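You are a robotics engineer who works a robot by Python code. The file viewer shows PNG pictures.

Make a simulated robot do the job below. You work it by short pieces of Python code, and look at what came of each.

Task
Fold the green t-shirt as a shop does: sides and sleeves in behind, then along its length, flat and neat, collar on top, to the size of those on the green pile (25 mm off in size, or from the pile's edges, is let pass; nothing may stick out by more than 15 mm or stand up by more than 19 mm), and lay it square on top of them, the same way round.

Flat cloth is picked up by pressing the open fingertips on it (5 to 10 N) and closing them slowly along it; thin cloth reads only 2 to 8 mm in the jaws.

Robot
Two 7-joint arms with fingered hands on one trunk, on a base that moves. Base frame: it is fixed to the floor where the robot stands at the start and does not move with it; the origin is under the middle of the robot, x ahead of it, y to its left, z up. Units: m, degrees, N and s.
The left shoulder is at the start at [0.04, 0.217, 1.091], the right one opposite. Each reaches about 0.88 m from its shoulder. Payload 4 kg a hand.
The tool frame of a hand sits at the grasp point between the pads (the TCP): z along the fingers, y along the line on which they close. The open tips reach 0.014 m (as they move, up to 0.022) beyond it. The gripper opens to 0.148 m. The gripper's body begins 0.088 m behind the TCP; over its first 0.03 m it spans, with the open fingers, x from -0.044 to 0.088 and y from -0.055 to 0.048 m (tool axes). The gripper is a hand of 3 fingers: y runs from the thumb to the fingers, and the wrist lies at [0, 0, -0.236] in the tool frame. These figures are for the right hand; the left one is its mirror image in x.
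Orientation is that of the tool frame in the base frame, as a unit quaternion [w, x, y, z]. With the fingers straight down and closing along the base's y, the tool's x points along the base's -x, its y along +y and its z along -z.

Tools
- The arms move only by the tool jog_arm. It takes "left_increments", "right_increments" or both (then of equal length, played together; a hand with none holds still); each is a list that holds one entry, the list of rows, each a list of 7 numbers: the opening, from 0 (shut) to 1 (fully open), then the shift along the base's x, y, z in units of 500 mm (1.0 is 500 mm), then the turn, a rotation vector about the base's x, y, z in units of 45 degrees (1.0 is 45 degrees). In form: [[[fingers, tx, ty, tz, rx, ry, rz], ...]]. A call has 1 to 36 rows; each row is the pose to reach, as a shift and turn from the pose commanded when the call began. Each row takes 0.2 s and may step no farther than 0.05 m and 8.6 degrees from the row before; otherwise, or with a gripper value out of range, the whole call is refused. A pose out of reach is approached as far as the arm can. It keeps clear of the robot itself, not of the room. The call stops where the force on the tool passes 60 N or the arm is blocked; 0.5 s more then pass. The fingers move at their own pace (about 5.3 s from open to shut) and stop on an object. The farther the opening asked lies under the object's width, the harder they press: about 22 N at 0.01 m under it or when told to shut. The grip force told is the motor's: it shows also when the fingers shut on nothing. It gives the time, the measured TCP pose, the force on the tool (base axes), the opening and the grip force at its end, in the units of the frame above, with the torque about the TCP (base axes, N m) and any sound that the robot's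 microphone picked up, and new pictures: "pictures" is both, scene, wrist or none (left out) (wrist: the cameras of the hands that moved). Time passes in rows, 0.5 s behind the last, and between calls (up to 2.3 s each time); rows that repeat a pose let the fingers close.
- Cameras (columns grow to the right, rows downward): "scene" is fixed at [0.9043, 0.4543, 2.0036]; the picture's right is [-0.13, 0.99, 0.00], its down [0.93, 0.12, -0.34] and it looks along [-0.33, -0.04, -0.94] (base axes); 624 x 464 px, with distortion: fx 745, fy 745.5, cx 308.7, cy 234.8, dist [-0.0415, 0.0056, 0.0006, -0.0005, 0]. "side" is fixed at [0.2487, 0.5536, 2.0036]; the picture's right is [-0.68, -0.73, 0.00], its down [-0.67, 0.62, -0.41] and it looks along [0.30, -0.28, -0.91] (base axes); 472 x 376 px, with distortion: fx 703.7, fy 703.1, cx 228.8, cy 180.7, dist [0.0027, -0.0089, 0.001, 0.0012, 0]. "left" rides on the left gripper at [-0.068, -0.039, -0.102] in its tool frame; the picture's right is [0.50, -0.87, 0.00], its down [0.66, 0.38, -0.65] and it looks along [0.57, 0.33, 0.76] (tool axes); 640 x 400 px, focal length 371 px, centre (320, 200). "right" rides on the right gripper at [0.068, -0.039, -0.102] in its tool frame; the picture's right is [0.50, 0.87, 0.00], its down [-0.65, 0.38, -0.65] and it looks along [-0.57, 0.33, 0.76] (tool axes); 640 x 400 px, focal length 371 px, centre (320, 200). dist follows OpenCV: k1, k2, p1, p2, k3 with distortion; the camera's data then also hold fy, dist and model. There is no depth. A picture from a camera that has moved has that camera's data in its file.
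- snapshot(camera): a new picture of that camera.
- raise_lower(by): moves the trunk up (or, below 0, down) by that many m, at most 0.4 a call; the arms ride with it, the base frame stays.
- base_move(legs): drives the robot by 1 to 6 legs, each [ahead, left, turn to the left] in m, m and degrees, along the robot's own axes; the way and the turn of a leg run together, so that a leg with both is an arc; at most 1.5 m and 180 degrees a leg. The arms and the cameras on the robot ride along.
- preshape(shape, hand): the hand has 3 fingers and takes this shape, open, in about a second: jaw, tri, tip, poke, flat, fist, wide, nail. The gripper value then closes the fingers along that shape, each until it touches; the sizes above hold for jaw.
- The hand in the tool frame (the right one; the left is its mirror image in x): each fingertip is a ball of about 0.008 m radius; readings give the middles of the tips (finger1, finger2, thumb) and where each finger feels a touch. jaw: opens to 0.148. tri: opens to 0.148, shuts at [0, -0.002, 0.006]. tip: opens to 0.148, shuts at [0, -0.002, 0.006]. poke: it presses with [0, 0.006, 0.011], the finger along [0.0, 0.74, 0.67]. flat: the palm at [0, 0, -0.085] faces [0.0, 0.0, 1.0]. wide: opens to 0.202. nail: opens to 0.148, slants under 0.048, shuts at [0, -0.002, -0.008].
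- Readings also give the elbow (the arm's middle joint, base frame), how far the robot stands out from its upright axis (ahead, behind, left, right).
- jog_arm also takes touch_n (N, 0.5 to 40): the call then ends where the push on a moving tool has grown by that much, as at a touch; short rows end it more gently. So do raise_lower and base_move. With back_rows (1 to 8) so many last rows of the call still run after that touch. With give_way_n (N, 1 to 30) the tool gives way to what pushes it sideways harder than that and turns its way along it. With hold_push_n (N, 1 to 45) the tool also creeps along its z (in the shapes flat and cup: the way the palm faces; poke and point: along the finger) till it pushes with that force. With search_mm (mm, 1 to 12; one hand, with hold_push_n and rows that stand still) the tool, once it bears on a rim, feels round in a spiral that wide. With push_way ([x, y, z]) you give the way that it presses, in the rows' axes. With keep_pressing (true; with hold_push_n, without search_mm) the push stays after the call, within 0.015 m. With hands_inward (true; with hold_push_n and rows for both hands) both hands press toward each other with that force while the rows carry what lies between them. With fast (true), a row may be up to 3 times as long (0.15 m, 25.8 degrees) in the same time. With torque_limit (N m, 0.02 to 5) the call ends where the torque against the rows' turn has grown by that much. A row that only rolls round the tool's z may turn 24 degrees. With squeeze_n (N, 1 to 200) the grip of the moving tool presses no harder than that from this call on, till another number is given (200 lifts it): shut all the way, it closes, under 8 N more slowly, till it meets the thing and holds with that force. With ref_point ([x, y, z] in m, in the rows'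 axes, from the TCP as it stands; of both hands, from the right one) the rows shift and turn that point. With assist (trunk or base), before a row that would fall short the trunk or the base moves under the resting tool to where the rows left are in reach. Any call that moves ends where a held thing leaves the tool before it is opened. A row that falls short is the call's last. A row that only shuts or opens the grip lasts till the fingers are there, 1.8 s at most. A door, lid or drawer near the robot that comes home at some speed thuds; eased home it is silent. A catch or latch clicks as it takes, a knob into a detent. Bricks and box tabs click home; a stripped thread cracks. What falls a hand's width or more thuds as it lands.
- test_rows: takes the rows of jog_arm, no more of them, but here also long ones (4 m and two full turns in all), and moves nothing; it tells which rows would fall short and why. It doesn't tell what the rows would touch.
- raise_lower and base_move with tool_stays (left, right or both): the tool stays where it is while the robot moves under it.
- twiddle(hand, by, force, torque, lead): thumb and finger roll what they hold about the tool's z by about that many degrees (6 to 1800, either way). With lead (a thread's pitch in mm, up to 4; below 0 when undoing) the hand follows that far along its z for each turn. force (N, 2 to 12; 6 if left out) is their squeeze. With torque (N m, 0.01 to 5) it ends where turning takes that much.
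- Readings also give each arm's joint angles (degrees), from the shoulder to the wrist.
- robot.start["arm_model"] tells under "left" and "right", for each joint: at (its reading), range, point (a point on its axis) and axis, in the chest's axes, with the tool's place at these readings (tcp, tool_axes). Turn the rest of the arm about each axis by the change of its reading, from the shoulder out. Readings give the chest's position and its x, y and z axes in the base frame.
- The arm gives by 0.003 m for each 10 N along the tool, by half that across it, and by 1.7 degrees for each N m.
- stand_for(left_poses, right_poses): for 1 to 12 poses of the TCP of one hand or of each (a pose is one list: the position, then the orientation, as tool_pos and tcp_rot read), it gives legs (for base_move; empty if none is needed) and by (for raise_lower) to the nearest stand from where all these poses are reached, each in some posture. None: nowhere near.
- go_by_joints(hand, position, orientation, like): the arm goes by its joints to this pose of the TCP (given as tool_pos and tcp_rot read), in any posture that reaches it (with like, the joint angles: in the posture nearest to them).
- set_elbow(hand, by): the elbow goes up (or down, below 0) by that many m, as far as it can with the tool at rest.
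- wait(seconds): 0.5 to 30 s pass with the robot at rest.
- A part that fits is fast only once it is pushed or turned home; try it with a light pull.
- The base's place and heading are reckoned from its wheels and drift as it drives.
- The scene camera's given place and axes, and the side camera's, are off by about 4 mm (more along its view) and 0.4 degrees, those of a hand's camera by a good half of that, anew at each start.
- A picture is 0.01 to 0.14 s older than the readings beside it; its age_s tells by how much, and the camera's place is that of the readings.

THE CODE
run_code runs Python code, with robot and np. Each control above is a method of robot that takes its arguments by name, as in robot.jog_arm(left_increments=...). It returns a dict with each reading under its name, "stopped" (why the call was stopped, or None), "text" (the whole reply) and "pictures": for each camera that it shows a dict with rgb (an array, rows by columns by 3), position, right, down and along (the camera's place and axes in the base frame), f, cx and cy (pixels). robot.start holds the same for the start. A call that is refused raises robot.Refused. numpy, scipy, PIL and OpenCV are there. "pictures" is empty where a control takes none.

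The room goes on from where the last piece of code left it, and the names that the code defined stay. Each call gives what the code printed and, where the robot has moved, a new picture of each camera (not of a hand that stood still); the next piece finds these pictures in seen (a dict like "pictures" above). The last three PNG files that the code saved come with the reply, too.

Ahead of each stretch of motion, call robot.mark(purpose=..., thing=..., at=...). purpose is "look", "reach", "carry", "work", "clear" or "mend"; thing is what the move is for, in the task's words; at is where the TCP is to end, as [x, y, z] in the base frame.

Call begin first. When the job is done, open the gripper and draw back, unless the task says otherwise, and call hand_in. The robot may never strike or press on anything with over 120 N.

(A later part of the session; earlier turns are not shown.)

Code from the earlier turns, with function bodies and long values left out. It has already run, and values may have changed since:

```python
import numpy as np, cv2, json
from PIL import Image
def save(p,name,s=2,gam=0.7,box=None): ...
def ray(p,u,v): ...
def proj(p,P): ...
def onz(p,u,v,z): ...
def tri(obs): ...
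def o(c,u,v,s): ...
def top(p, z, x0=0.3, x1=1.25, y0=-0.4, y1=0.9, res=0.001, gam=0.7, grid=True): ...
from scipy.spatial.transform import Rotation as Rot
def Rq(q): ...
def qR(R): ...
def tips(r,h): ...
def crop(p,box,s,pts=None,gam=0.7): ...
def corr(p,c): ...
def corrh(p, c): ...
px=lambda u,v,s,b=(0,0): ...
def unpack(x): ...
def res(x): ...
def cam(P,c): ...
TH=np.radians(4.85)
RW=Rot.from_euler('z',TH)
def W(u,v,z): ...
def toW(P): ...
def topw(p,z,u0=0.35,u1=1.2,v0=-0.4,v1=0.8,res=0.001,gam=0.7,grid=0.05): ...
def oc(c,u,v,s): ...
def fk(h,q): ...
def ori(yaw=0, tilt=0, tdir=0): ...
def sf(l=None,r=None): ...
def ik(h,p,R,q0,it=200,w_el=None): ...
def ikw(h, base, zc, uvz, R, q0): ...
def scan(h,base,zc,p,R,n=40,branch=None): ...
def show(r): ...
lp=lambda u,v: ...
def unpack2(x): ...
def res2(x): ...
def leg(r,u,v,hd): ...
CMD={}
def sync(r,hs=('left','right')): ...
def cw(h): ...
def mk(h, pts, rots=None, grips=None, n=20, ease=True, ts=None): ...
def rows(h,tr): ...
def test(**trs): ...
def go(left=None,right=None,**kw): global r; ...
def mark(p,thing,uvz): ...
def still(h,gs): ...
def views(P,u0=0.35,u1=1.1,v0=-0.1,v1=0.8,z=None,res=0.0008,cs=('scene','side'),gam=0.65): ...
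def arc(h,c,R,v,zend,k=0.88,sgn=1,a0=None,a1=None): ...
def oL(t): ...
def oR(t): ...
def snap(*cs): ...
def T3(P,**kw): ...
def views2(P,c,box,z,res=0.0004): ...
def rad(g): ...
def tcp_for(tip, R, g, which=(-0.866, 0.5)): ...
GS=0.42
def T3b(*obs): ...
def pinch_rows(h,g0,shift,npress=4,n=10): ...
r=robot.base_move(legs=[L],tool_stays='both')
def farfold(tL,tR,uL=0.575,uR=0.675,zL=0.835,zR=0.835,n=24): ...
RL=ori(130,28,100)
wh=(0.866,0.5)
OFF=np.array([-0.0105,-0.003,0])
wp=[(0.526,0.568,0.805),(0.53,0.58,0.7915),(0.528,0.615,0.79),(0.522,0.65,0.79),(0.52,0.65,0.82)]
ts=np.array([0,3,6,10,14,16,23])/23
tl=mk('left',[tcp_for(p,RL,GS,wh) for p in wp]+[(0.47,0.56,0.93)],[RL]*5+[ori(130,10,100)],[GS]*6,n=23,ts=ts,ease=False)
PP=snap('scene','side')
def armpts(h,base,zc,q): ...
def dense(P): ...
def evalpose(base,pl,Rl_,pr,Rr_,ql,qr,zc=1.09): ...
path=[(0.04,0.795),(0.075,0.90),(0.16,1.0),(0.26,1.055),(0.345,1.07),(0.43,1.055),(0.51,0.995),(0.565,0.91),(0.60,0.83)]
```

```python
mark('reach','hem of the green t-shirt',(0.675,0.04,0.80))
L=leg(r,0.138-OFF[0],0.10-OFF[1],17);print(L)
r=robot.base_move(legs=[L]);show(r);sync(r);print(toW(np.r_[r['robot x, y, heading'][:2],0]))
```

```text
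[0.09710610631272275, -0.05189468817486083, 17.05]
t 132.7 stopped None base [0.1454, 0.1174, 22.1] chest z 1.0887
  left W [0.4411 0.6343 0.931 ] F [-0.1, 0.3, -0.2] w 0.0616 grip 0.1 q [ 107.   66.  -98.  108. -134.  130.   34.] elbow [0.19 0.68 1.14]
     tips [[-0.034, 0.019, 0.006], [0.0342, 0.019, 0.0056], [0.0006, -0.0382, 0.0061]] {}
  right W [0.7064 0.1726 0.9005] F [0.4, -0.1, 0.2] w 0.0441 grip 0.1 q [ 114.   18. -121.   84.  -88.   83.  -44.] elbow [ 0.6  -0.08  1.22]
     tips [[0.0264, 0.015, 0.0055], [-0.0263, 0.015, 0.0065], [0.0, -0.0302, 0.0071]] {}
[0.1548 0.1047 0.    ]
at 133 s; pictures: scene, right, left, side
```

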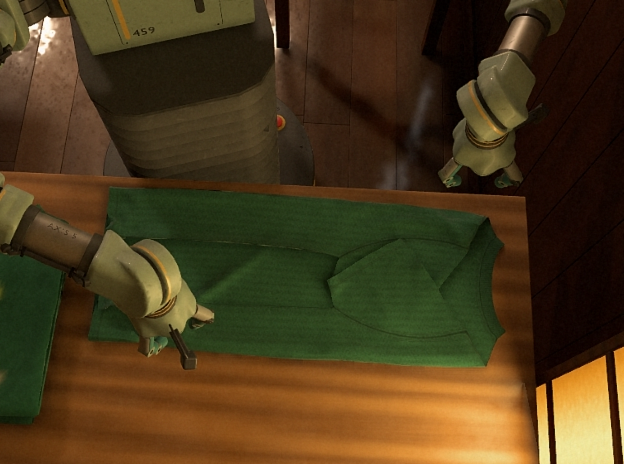

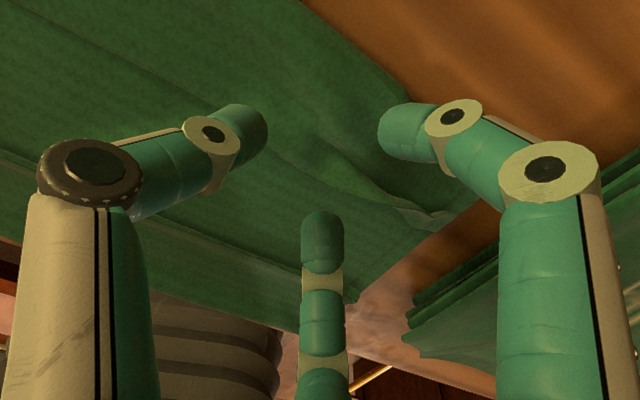

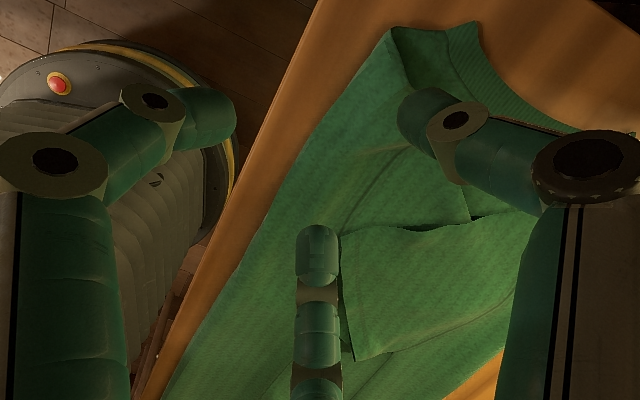

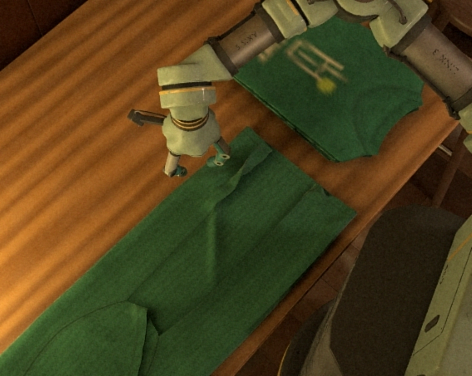

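```python
P13=dict(seen)
f=lambda c,u,v,z:toW(onz(cam(P13,c),u,v,z)).round(4)
print('front edge (0.414)',f('left',318,0,0.782),f('left',230,193,0.782),f('left',139,398,0.782),f('right',499,397,0.782),f('right',200,307,0.782))
print('left edge (0.750)',f('left',594,0,0.782),f('left',639,36,0.782))
print('near neck',f('left',476,20,0.785),'fixed',f('scene',497,240,0.785))
print('pile neck (0.4817,-0.1012)',f('right',402,337,0.8024))
print('hem',f('right',400,259,0.785),f('right',470,206,0.785))
Image.fromarray(crop(P13['right'],(280,100,520,300),5,gam=0.5)).save('a.png')
Image.fromarray(np.hstack([topw(cam(P13,c),0.795,0.56,0.74,0.0,0.22,0.0003,0.5,0.02) for c in('side','right')])).save('b.png')
```

```text
front edge (0.414) [0.4195 0.6761 0.782 ] [0.4186 0.5186 0.782 ] [0.4194 0.1946 0.782 ] [ 0.4324 -0.3067  0.782 ] [0.4176 0.1427 0.782 ]
left edge (0.750) [0.5736 0.7552 0.782 ] [0.6164 0.7537 0.782 ]
near neck [0.514  0.7121 0.785 ] fixed [0.5009 0.6971 0.785 ]
pile neck (0.4817,-0.1012) [ 0.5122 -0.0501  0.8024]
hem [0.5936 0.0181 0.785 ] [0.6728 0.0134 0.785 ]
at 133 s; pictures: a.png, b.png
```

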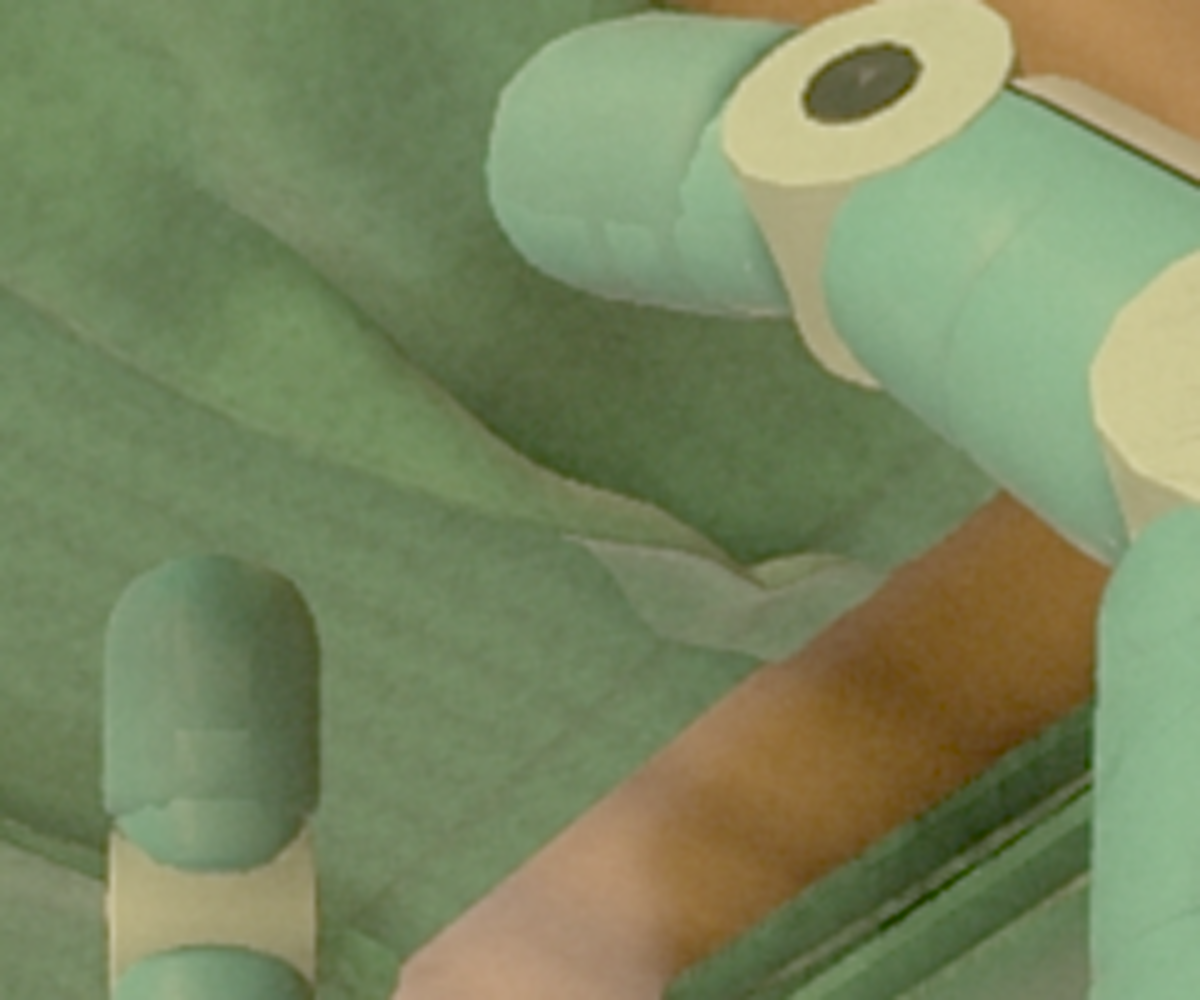

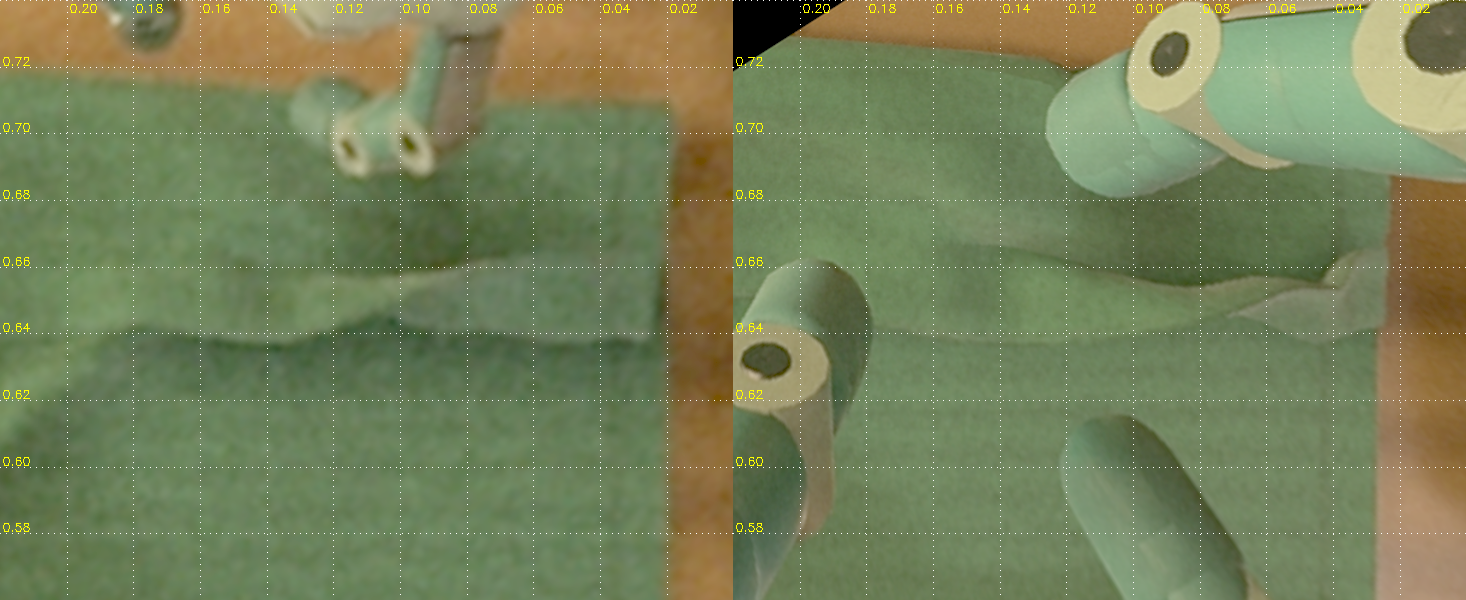

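```python
OFF=np.array([-0.005,-0.003,0])
GP=0.36;RR=ori(112,26,202);wt=(0,-1)
wp=[(0.667,0.135,0.815),(0.663,0.118,0.793),(0.655,0.09,0.7915),(0.643,0.06,0.791),(0.628,0.036,0.791),(0.624,0.036,0.815)]
ts=np.array([0,8,11,14,17,21,23,29])/29
G2=0.23
tr=mk('right',[tcp_for(p,RR,GP,wt) for p in wp]+[(0.676,0.038,0.83)],[RR]*6+[ori(120)],[GP]*6+[G2],n=29,ts=ts,ease=False)
tl=mk('left',[(0.48,0.42,0.93),(0.48,0.2,0.89),(0.473,0.04,0.83)],[ori(125),ori(120),ori(120)],[0.3,G2,G2],n=29,ts=np.array([0,0.35,0.7,1]))
test(left=tl,right=tr)
mark('reach','hem of the green t-shirt',(0.676,0.038,0.80))
go(tl,tr)
```

```text
every row is in reach
left fingertips at the last pose, as now bent (base frame): [[0.438, 0.1, 0.824], [0.477, 0.044, 0.824], [0.505, 0.105, 0.824]]
right fingertips at the last pose, as now bent (base frame): [[0.678, 0.069, 0.824], [0.649, 0.111, 0.824], [0.7, 0.116, 0.824]]
Traceback (most recent call last):
  File "code59", line 11, in <module>
    go(tl,tr)
    ~~^^^^^^^
  File "code17", line 35, in go
    r=robot.jog_arm(**{h+'_increments':rows(h,t) for h,t in trs.items()},**kw)
Refused: row 1 steps farther than a row can; nothing moved
at 133 s; pictures: scene, side
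```

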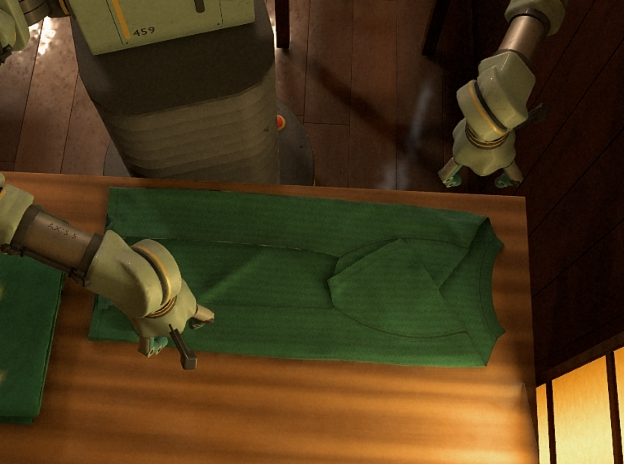

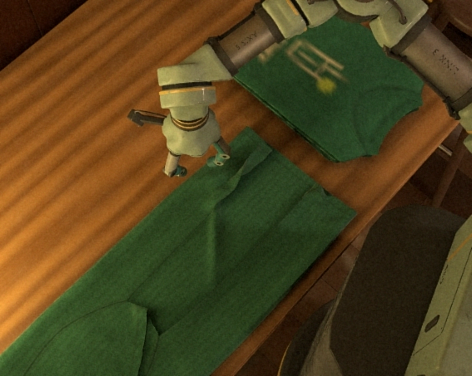

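```python
def steps(h,tr):
    P=[cw(h)]+[t[0] for t in tr];R=[CMD[h][1]]+[t[1] for t in tr]
    return round(max(np.linalg.norm(P[i+1]-P[i]) for i in range(len(tr))),4),round(max(np.degrees((R[i+1]*R[i].inv()).magnitude()) for i in range(len(tr))),2)
ts=np.array([0,10,13,16,19,23,25,31])/31
tr=mk('right',[tcp_for(p,RR,GP,wt) for p in wp]+[(0.676,0.038,0.83)],[RR]*6+[ori(120)],[GP]*6+[G2],n=31,ts=ts,ease=False)
tl=mk('left',[(0.48,0.42,0.93),(0.48,0.2,0.89),(0.473,0.04,0.83)],[ori(125),ori(120),ori(120)],[0.3,G2,G2],n=31,ts=np.array([0,0.35,0.7,1]))
print(steps('left',tl),steps('right',tr))
go(tl,tr)
```

```text
(np.float64(0.0281), np.float64(2.73)) (np.float64(0.0237), np.float64(7.44))
t 140.4 stopped None base [0.1453, 0.1174, 22.1] chest z 1.0887
  left W [0.4789 0.0431 0.8297] F [0.2, 0.3, 0.1] w 0.0351 grip 0.0 q [  83.  -12.  -88.  104. -135.  117.   91.] elbow [0.49 0.32 1.05]
     tips [[-0.0211, 0.0129, 0.005], [0.0214, 0.0133, 0.0066], [0.0001, -0.025, 0.0061]] {}
  right W [0.6814 0.0414 0.8301] F [0.1, 0.0, 0.2] w 0.0335 grip 0.1 q [ 111.   37. -126.  106. -100.   76.   26.] elbow [ 0.59 -0.2   1.18]
     tips [[0.022, 0.0132, 0.0059], [-0.0219, 0.0124, 0.0065], [-0.0002, -0.0249, 0.0063]] {}
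at 140 s; pictures: scene, right, left, side
```

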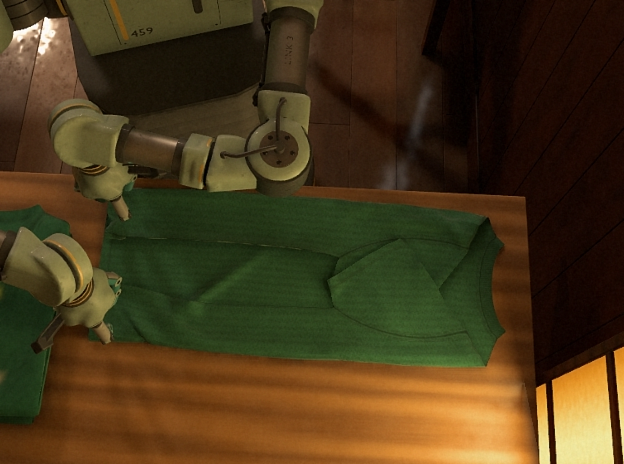

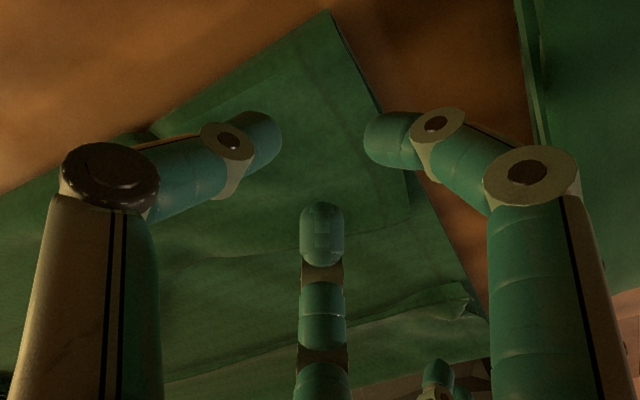

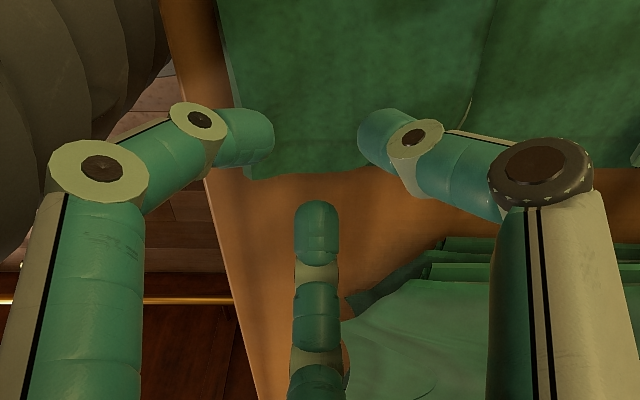

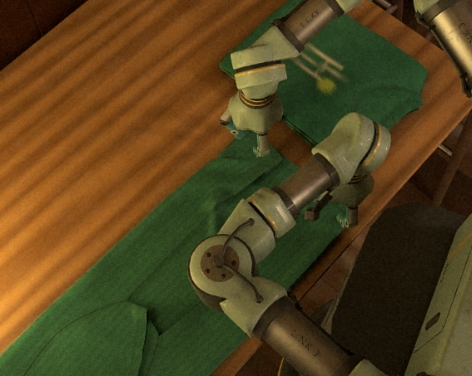

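```python
P14=dict(seen)
Image.fromarray(np.hstack([topw(cam(P14,'right'),0.787,0.58,0.76,-0.02,0.12,0.0002,0.5,0.02),topw(cam(P14,'left'),0.787,0.40,0.58,-0.02,0.12,0.0002,0.5,0.02)])).save('a.png')
```

```text
at 140 s; pictures: a.png
```

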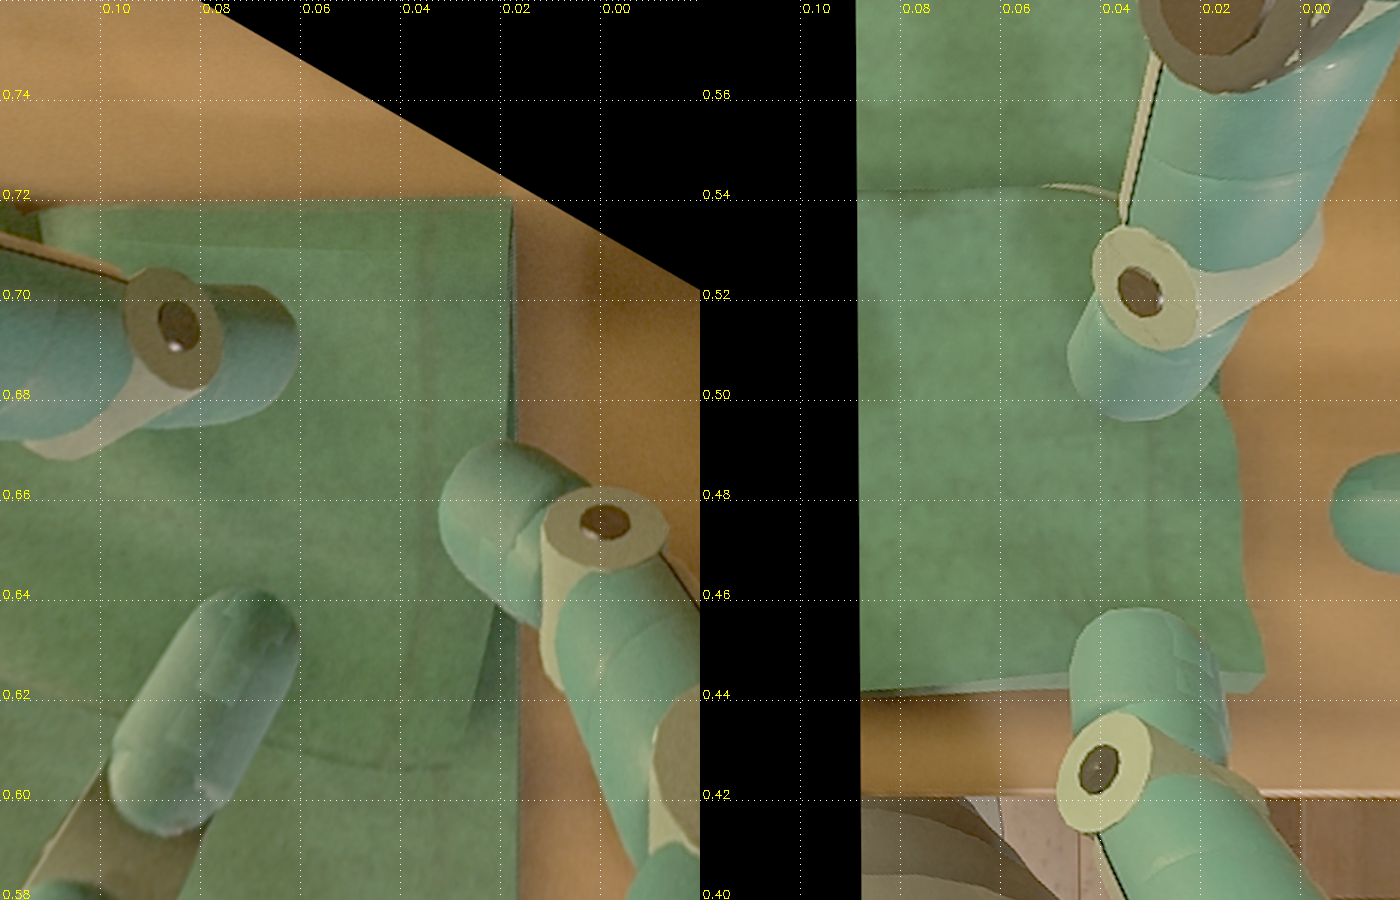

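```python
N=np.array([0.481,0.037])+OFF[:2];F=np.array([0.681,0.037])+OFF[:2]
ts=np.array([0,.45,1])
go(mk('left',[(*N,0.809),(*N,0.794)],n=8,ease=False,ts=ts),mk('right',[(*F,0.809),(*F,0.794)],n=8,ease=False,ts=ts),touch_n=3.5)
mark('work','pinch the hem of the green t-shirt',(*F,0.795))
go(pinch_rows('left',G2,np.array([0.007,0.005]),npress=6,n=9),pinch_rows('right',G2,np.array([-0.007,0.005]),npress=6,n=9),hold_push_n=7)
```

```text
t 142.8 stopped stopped in row 8 (right hand): the force on the tool changed by as much as was asked; the commanded pose now lies on the row's line, as far along as the tool got base [0.1453, 0.1174, 22.1] chest z 1.0877
  left W [0.4814 0.037  0.7994] F [-0.4, -0.3, 1.6] w 0.0331 grip 0.0 q [  79.  -13.  -91.  102. -138.  115.   90.] elbow [0.49 0.32 1.02]
     tips [[-0.022, 0.0132, 0.0061], [0.0214, 0.0133, 0.0066], [0.0001, -0.025, 0.0061]] {}
  right W [0.6816 0.037  0.7996] F [-0.3, 0.2, 1.6] w 0.0335 grip 0.0 q [ 108.   38. -126.  105. -103.   73.   28.] elbow [ 0.6  -0.2   1.16]
     tips [[0.022, 0.0132, 0.0059], [-0.0205, 0.0118, 0.0057], [-0.0002, -0.0249, 0.0063]] {}
t 147.5 stopped None base [0.1453, 0.1174, 22.1] chest z 1.0877
  left W [0.4879 0.0411 0.7949] F [-0.8, -0.9, 6.7] w 0.0164 grip 22.2 q [  79.  -12.  -91.  102. -138.  114.   89.] elbow [0.49 0.32 1.02]
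     tips [[-0.0062, 0.0042, 0.002], [0.0089, 0.0039, 0.0031], [-0.0005, -0.0102, 0.0033]] {}
  right W [0.6753 0.0422 0.7947] F [1.9, -1.0, 6.3] w 0.0172 grip 21.6 q [ 107.   37. -126.  106. -104.   73.   31.] elbow [ 0.6  -0.2   1.16]
     tips [[0.0078, 0.0041, 0.0033], [-0.0078, 0.0038, 0.0019], [-0.0001, -0.0098, 0.0027]] {}
at 148 s; pictures: scene, right, left, side
```

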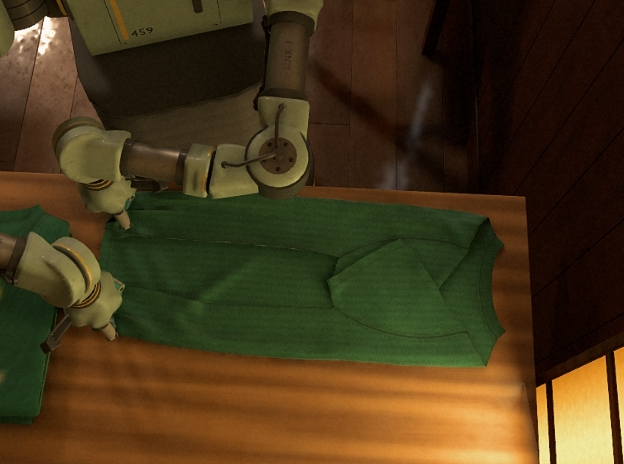

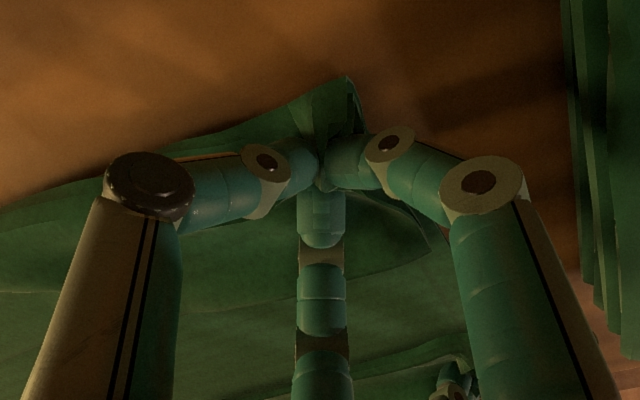

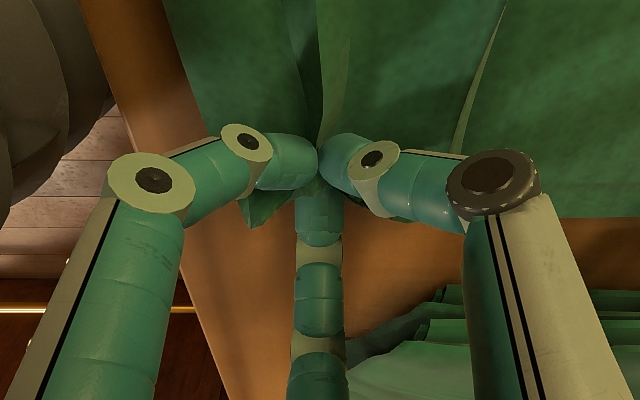

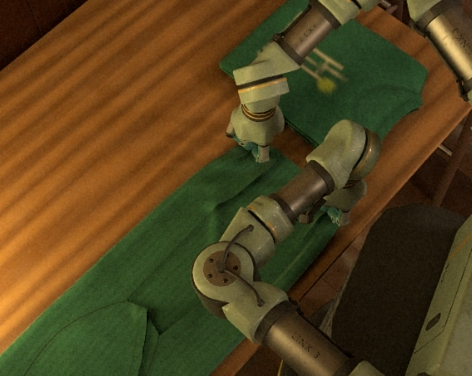

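```python
uN,uF=cw('left')[0],cw('right')[0];print(uN,uF)
def hem(pts,tilts,n,**kw):
    du=lambda v:0.013*(v-0.04)/0.56
    return (mk('left',[(uN+du(v),v,z) for v,z in pts],[ori(120,t,-90) for t in tilts],n=n,**kw),
            mk('right',[(uF+du(v),v,z) for v,z in pts],[ori(120,t,-90) for t in tilts],n=n,**kw))
tl,tr=hem([(0.043,0.82),(0.062,0.88)],[0,4],8)
test(left=tl,right=tr)
mark('work','fold the green t-shirt along its length',(0.68,0.59,0.83))
go(tl,tr)
```

```text
0.48292146950415926 0.6702821915250885
every row is in reach
left fingertips at the last pose, as now bent (base frame): [[0.474, 0.11, 0.875], [0.483, 0.097, 0.875], [0.49, 0.112, 0.874]]
right fingertips at the last pose, as now bent (base frame): [[0.669, 0.113, 0.875], [0.659, 0.126, 0.875], [0.675, 0.127, 0.875]]
t 149.7 stopped None base [0.1453, 0.1174, 22.1] chest z 1.0877
  left W [0.4892 0.0655 0.8777] F [0.3, 0.4, -0.3] w 0.016 grip 22.2 q [  86.   -7.  -82.  108. -132.  118.   88.] elbow [0.49 0.36 1.07]
     tips [[-0.008, 0.004, 0.0019], [0.0089, 0.0039, 0.0031], [-0.0005, -0.0102, 0.0033]] {}
  right W [0.6751 0.0645 0.8771] F [0.2, -0.6, -0.3] w 0.0172 grip 21.9 q [ 116.   32. -124.  103.  -97.   84.   24.] elbow [ 0.59 -0.17  1.22]
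     tips [[0.0073, 0.0034, 0.0033], [-0.0078, 0.0038, 0.0019], [-0.0001, -0.0098, 0.0027]] {}
at 150 s; pictures: scene, right, left, side
```

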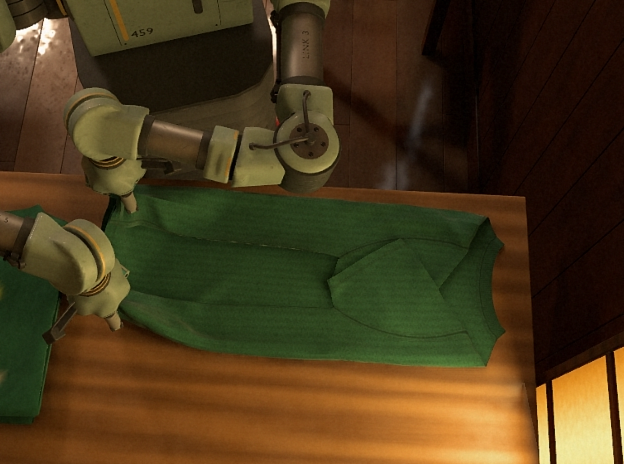

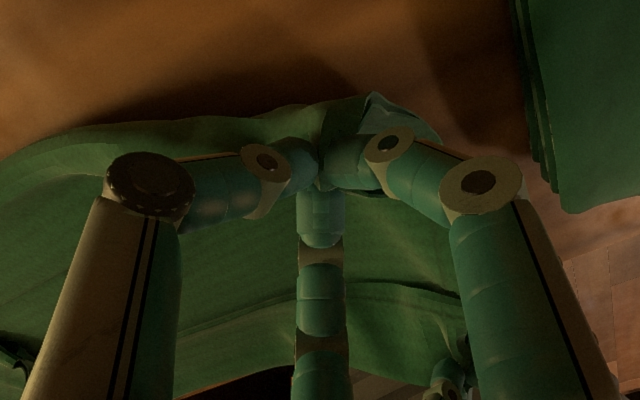

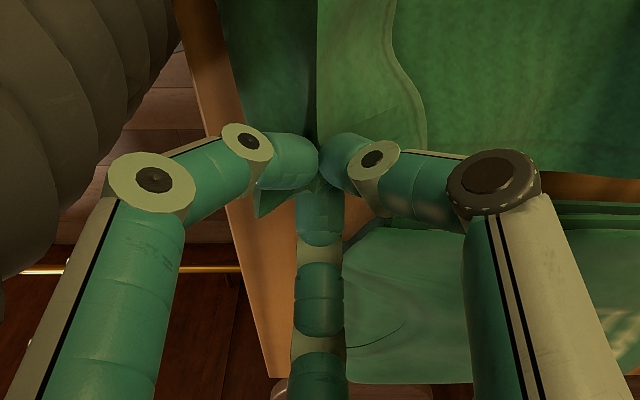

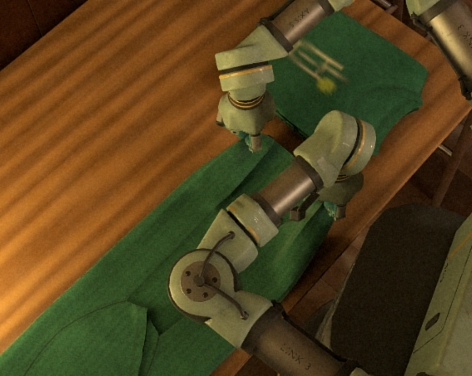

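```python
P15=dict(seen)
hemline=np.array([W(u,0.018,0.785) for u in np.linspace(0.45,0.72,10)])
hem2=np.array([W(u,0.045,0.86) for u in np.linspace(0.52,0.64,5)])
ims=[]
for h in('left','right'):
    im=crop(cam(P15,h),(0,0,640,400),2,hemline,gam=0.5)
    for u,v in proj(cam(P15,h),hem2): cv2.circle(im,(int(2*u),int(2*v)),4,(0,0,255),-1)
    Image.fromarray(im).save(h+'.png')
Image.fromarray(np.hstack([crop(P15['scene'],(60,160,260,380),4,gam=0.5),crop(P15['side'],(170,100,370,320),4,gam=0.5)])).save('a.png')
```

```text
at 150 s; pictures: left.png, right.png, a.png
```

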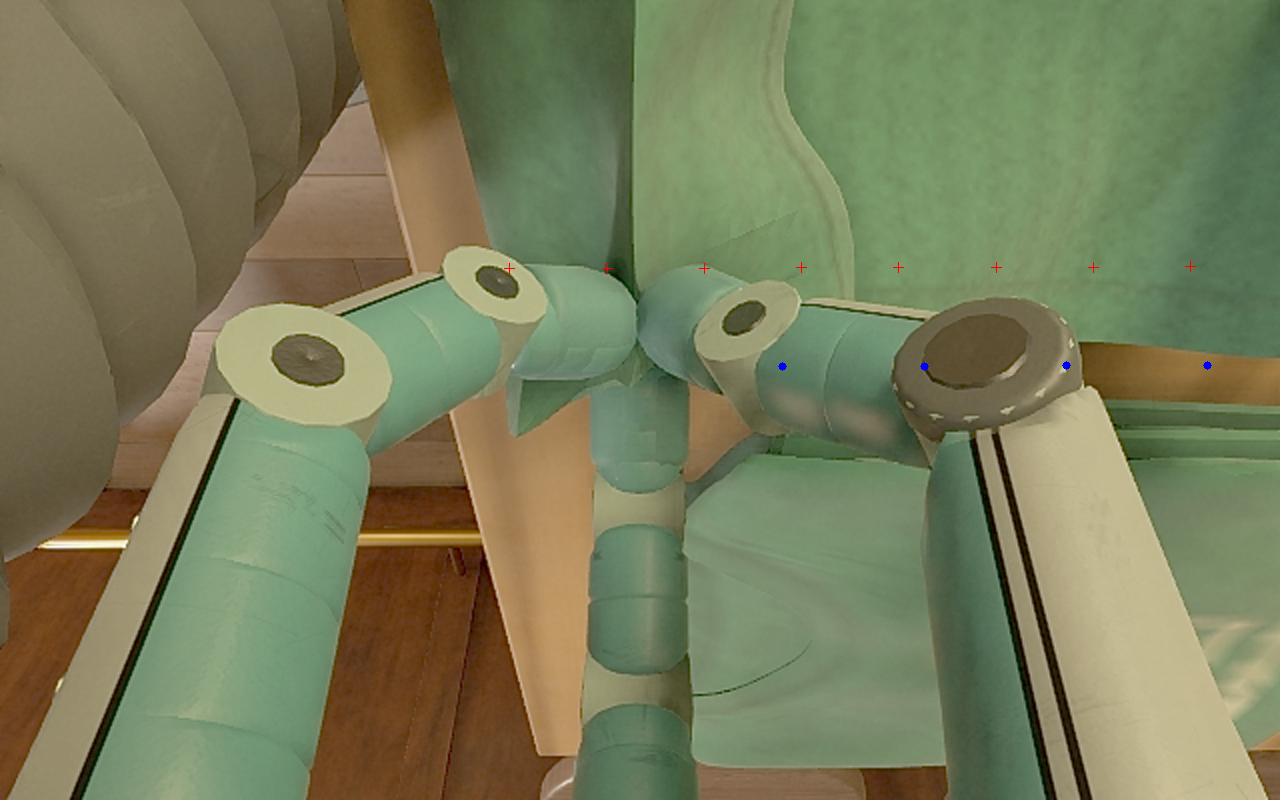

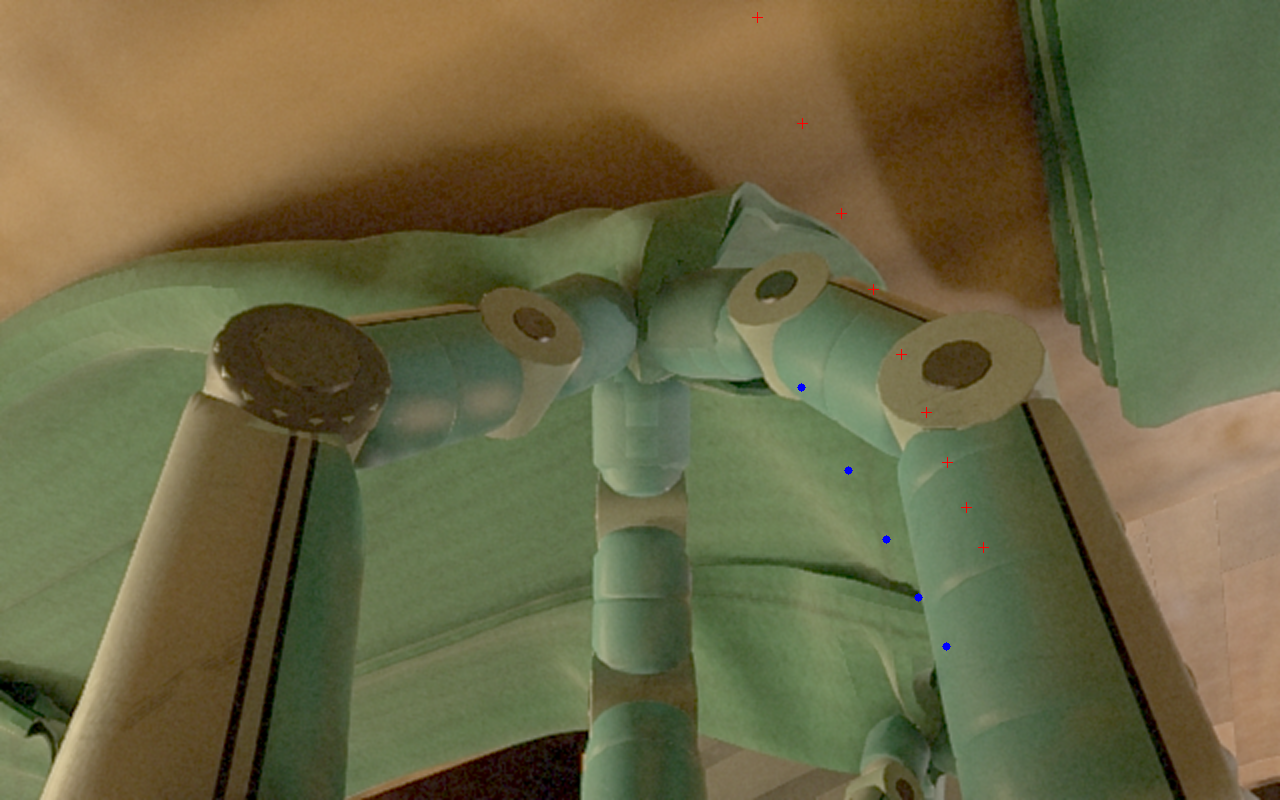

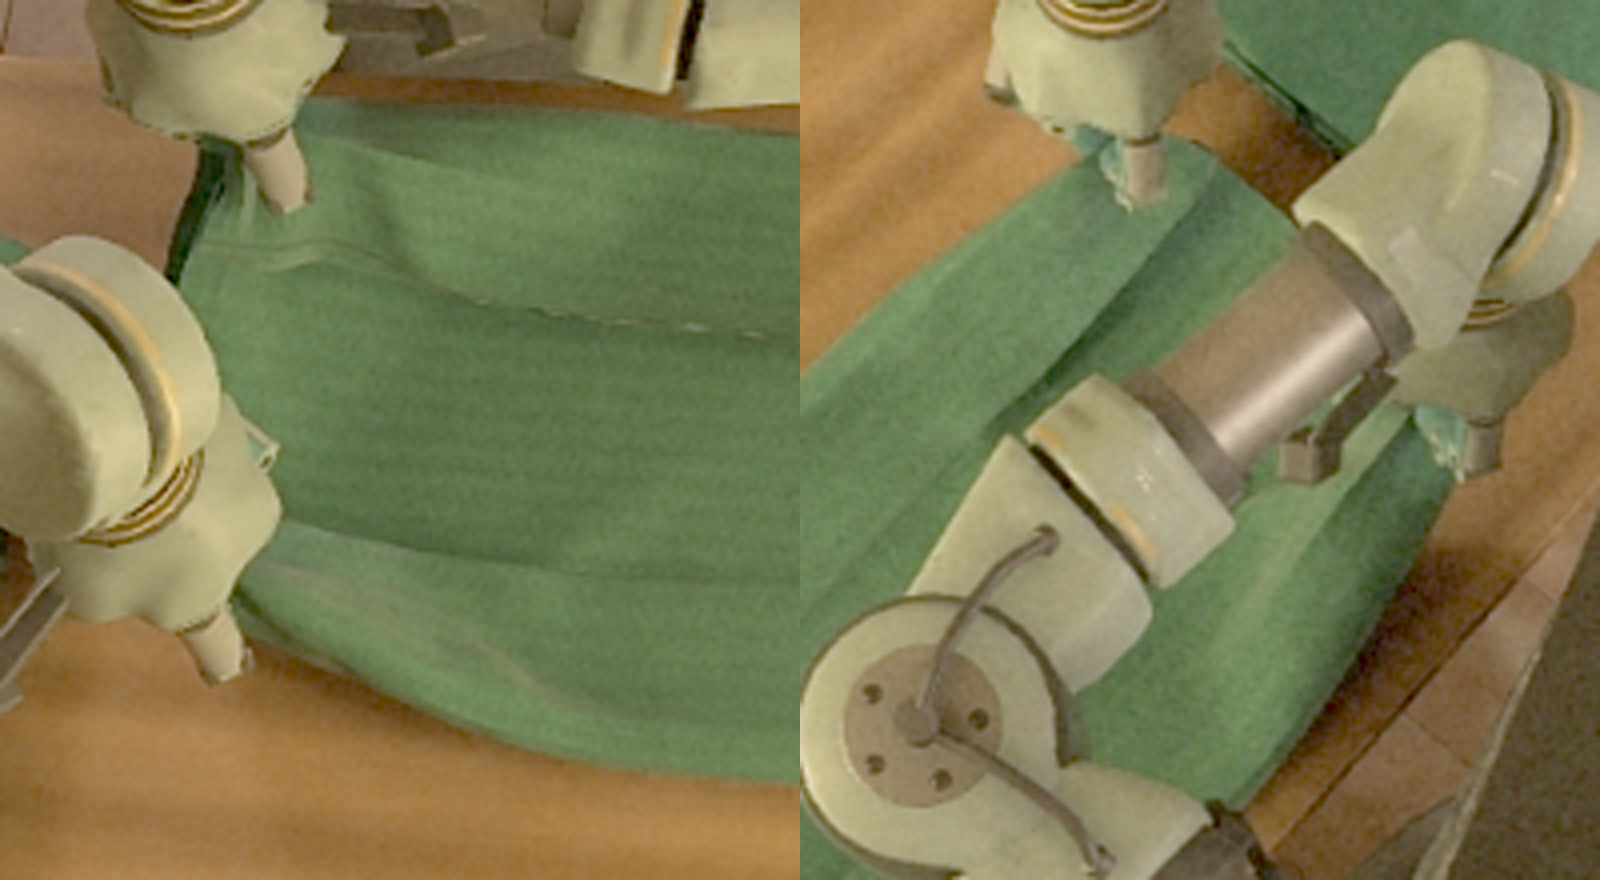

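```python
def curve_tri(pa,pts_a,pb,pts_b,offa=OFF,offb=np.zeros(3)):
    pb_=np.vstack([np.linspace(pts_b[i],pts_b[i+1],30) for i in range(len(pts_b)-1)])
    for uv in pts_a:
        o_,d_=ray(pa,*uv);o_=o_+W(*offa);X=o_+np.linspace(0.05,0.4,700)[:,None]*d_
        D=np.linalg.norm(proj(pb,X-W(*offb))[:,None]-pb_[None],axis=2).min(1);i=D.argmin();print(uv,toW(X[i]).round(3),round(D[i],2))
sidehem=[px(u-800,v,4,(170,100)) for u,v in[(1215,160),(1250,185),(1295,228)]]
scenehem=[px(u,v,4,(60,160)) for u,v in[(200,140),(190,185),(170,250),(165,280)]]
pa=[(545,171),(575,173),(600,175),(635,179)]
curve_tri(cam(P15,'left'),pa,cam(P15,'side'),sidehem)
curve_tri(cam(P15,'left'),pa,cam(P15,'scene'),scenehem)
```

```text
(545, 171) [0.602 0.023 0.83 ] 0.0
(575, 173) [0.618 0.021 0.829] 0.05
(600, 175) [0.628 0.023 0.834] 0.1
(635, 179) [0.637 0.028 0.842] 0.38
(545, 171) [0.564 0.062 0.876] 17.48
(575, 173) [0.568 0.069 0.884] 19.77
(600, 175) [0.571 0.073 0.89 ] 21.4
(635, 179) [0.574 0.078 0.898] 23.24
at 150 s; pictures: none, as the robot has not moved
```

```python
sync(r);uN,uF=0.473,0.681
for base in[(0.15,0.102,17),(0.152,0.17,30),(0.155,0.245,42)]:
    ql,qr,s=evalpose(base,(uN+.006,0.31,1.04),ori(120),(uF+.006,0.31,1.04),ori(120),r['left_joint angles'],r['right_joint angles']);print(base,s,ql.round(),qr.round())
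for v,z,t in[(0.43,1.05,5),(0.51,0.99,8),(0.565,0.91,8),(0.595,0.83,8)]:
    ql,qr,s=evalpose(base,(uN+.012,v,z),ori(120,t,-90),(uF+.012,v,z),ori(120,t,-90),ql,qr);print(v,s,ql.round(),qr.round())
tl,tr=hem([(0.11,0.945),(0.2,1.015),(0.31,1.045)],[4,2,0],16)
test(left=tl,right=tr);print(steps('left',tl),steps('right',tr))
```

```text
(0.15, 0.102, 17) err 0.000 0.000 arms 0.177 column 0.198 0.317 Lelbow v 0.56 [ 107.   30.  -74.  117. -113.  131.   57.] [ 119.   -8. -118.   44.  -84.  111.   -4.]
(0.152, 0.17, 30) err 0.000 0.000 arms 0.199 column 0.180 0.339 Lelbow v 0.56 [ 107.    6.  -74.  105. -114.  128.   58.] [ 127.   23. -120.   82.  -86.  101.   17.]
(0.155, 0.245, 42) err 0.000 0.000 arms 0.205 column 0.157 0.323 Lelbow v 0.56 [ 109.  -15.  -72.   93. -114.  125.   57.] [ 141.   49. -128.  105.  -93.  105.   22.]
0.43 err 0.000 0.000 arms 0.203 column 0.201 0.356 Lelbow v 0.66 [ 107.    2.  -74.   95. -112.  125.   43.] [ 131.   28. -126.   81.  -88.  108.   17.]
0.51 err 0.000 0.000 arms 0.201 column 0.215 0.362 Lelbow v 0.71 [  99.   13.  -78.   97. -114.  120.   35.] [ 119.   15. -126.   65.  -88.  107.   16.]
0.565 err 0.000 0.000 arms 0.198 column 0.237 0.308 Lelbow v 0.74 [  91.   19.  -82.   97. -119.  114.   30.] [ 108.    6. -126.   51.  -88.  103.   15.]
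0.595 err 0.000 0.000 arms 0.193 column 0.257 0.254 Lelbow v 0.75 [  84.   21.  -86.   95. -123.  107.   27.] [  97.   -0. -127.   37.  -89.  100.   12.]
every row is in reach
left fingertips at the last pose, as now bent (base frame): [[0.448, 0.357, 1.043], [0.458, 0.343, 1.042], [0.464, 0.359, 1.042]]
right fingertips at the last pose, as now bent (base frame): [[0.665, 0.363, 1.042], [0.655, 0.375, 1.043], [0.672, 0.377, 1.043]]
(np.float64(0.0265), np.float64(0.45)) (np.float64(0.0266), np.float64(0.45))
at 150 s; pictures: scene, side
```

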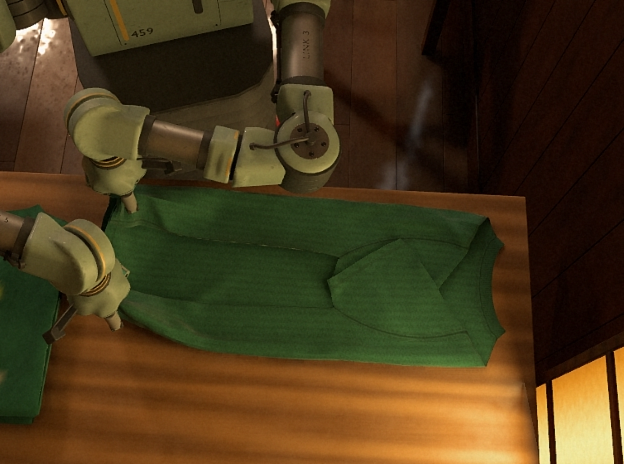

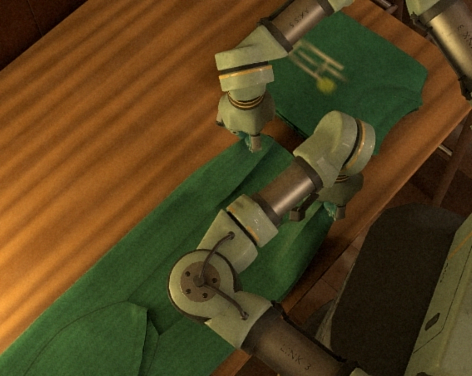

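```python
go(tl,tr)
def legs(r,stands):
    x=dict(r);out=[]
    for u,v,hd in stands:
        out.append(leg(x,u-OFF[0],v-OFF[1],hd));x={'robot x, y, heading':[*W(u-OFF[0],v-OFF[1],0)[:2],np.degrees(TH)+hd]}
    return out
L=legs(r,[(0.138,0.165,31),(0.152,0.23,44)]);print(L)
r=robot.base_move(legs=L,tool_stays='both');show(r);sync(r);print(toW(np.r_[r['robot x, y, heading'][:2],0]))
```

```text
t 154.5 stopped None base [0.1453, 0.1174, 22.1] chest z 1.0883
  left W [0.4838 0.3137 1.0448] F [0.1, 0.2, -0.2] w 0.016 grip 21.9 q [ 108.   29.  -74.  116. -113.  132.   57.] elbow [0.38 0.56 1.2 ]
     tips [[-0.008, 0.004, 0.0019], [0.0089, 0.0039, 0.0031], [-0.0005, -0.0102, 0.0033]] {}
  right W [0.6919 0.3138 1.0443] F [-0.6, -0.3, 0.4] w 0.0172 grip 22.0 q [ 120.   -9. -118.   43.  -85.  113.   -5.] elbow [0.53 0.08 1.25]
     tips [[0.0073, 0.0034, 0.0033], [-0.0078, 0.0038, 0.0019], [-0.0001, -0.0098, 0.0027]] {}
[[0.015227928383830015, 0.06271056602214795, 13.75], [0.050785304777399044, 0.04313777874046169, 13.0]]
t 159.4 stopped None base [0.1353, 0.2473, 48.6] chest z 1.0875
  left W [0.4847 0.3151 1.044 ] F [0.4, 0.3, -0.1] w 0.016 grip 22.6 q [ 111.  -15.  -72.   92. -114.  126.   54.] elbow [0.35 0.55 1.22]
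     tips [[-0.008, 0.004, 0.0019], [0.0089, 0.0039, 0.0031], [-0.0005, -0.0102, 0.0033]] {}
  right W [0.692  0.3146 1.0441] F [0.1, 0.4, 0.1] w 0.0172 grip 22.1 q [ 142.   49. -129.  103.  -93.  107.   22.] elbow [0.64 0.04 1.28]
     tips [[0.0073, 0.0034, 0.0033], [-0.0078, 0.0038, 0.0019], [-0.0001, -0.0098, 0.0027]] {}
[0.1557 0.235  0.    ]
at 159 s; pictures: scene, right, left, side
```

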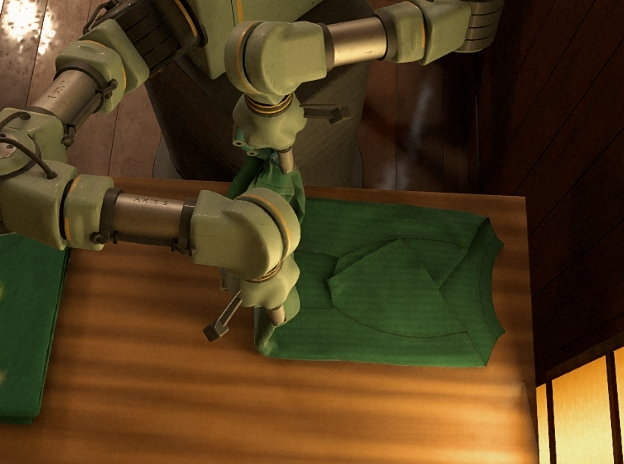

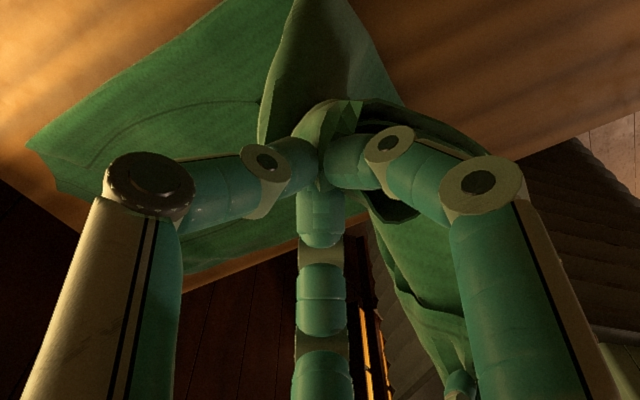

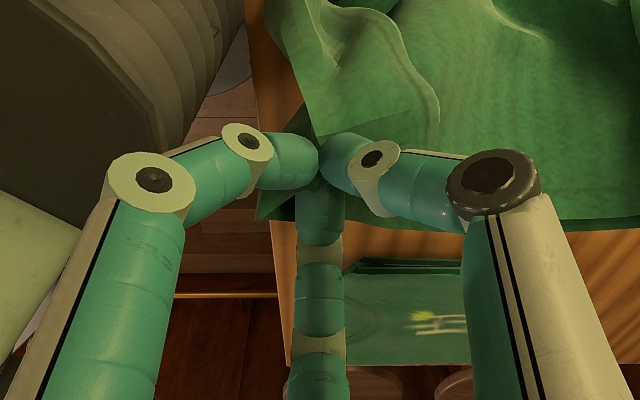

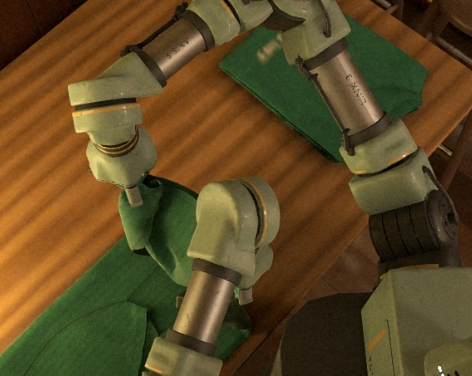

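```python
tl,tr=hem([(0.37,1.055),(0.44,1.04),(0.51,0.985),(0.558,0.91),(0.578,0.845)],[2,5,8,8,8],20)
test(left=tl,right=tr);print(steps('left',tl),steps('right',tr))
go(tl,tr)
```

```text
every row is in reach
left fingertips at the last pose, as now bent (base frame): [[0.43, 0.626, 0.843], [0.44, 0.612, 0.844], [0.446, 0.627, 0.842]]
right fingertips at the last pose, as now bent (base frame): [[0.648, 0.632, 0.844], [0.638, 0.644, 0.843], [0.654, 0.646, 0.843]]
(np.float64(0.0259), np.float64(0.95)) (np.float64(0.026), np.float64(0.95))
t 164.9 stopped None base [0.1353, 0.2472, 48.6] chest z 1.0867
  left W [0.4892 0.5825 0.8456] F [-0.2, 0.6, 0.5] w 0.016 grip 22.2 q [  87.   18.  -86.   93. -121.  108.   27.] elbow [0.23 0.73 1.07]
     tips [[-0.008, 0.004, 0.0019], [0.0089, 0.0039, 0.0031], [-0.0005, -0.0102, 0.0033]] {}
  right W [0.6977 0.5835 0.8456] F [0.0, 0.0, 0.4] w 0.0172 grip 21.8 q [ 100.    5. -123.   44.  -93.  101.   15.] elbow [0.6  0.35 1.13]
     tips [[0.0073, 0.0034, 0.0033], [-0.0078, 0.0038, 0.0019], [-0.0001, -0.0098, 0.0027]] {}
at 165 s; pictures: scene, right, left, side
```

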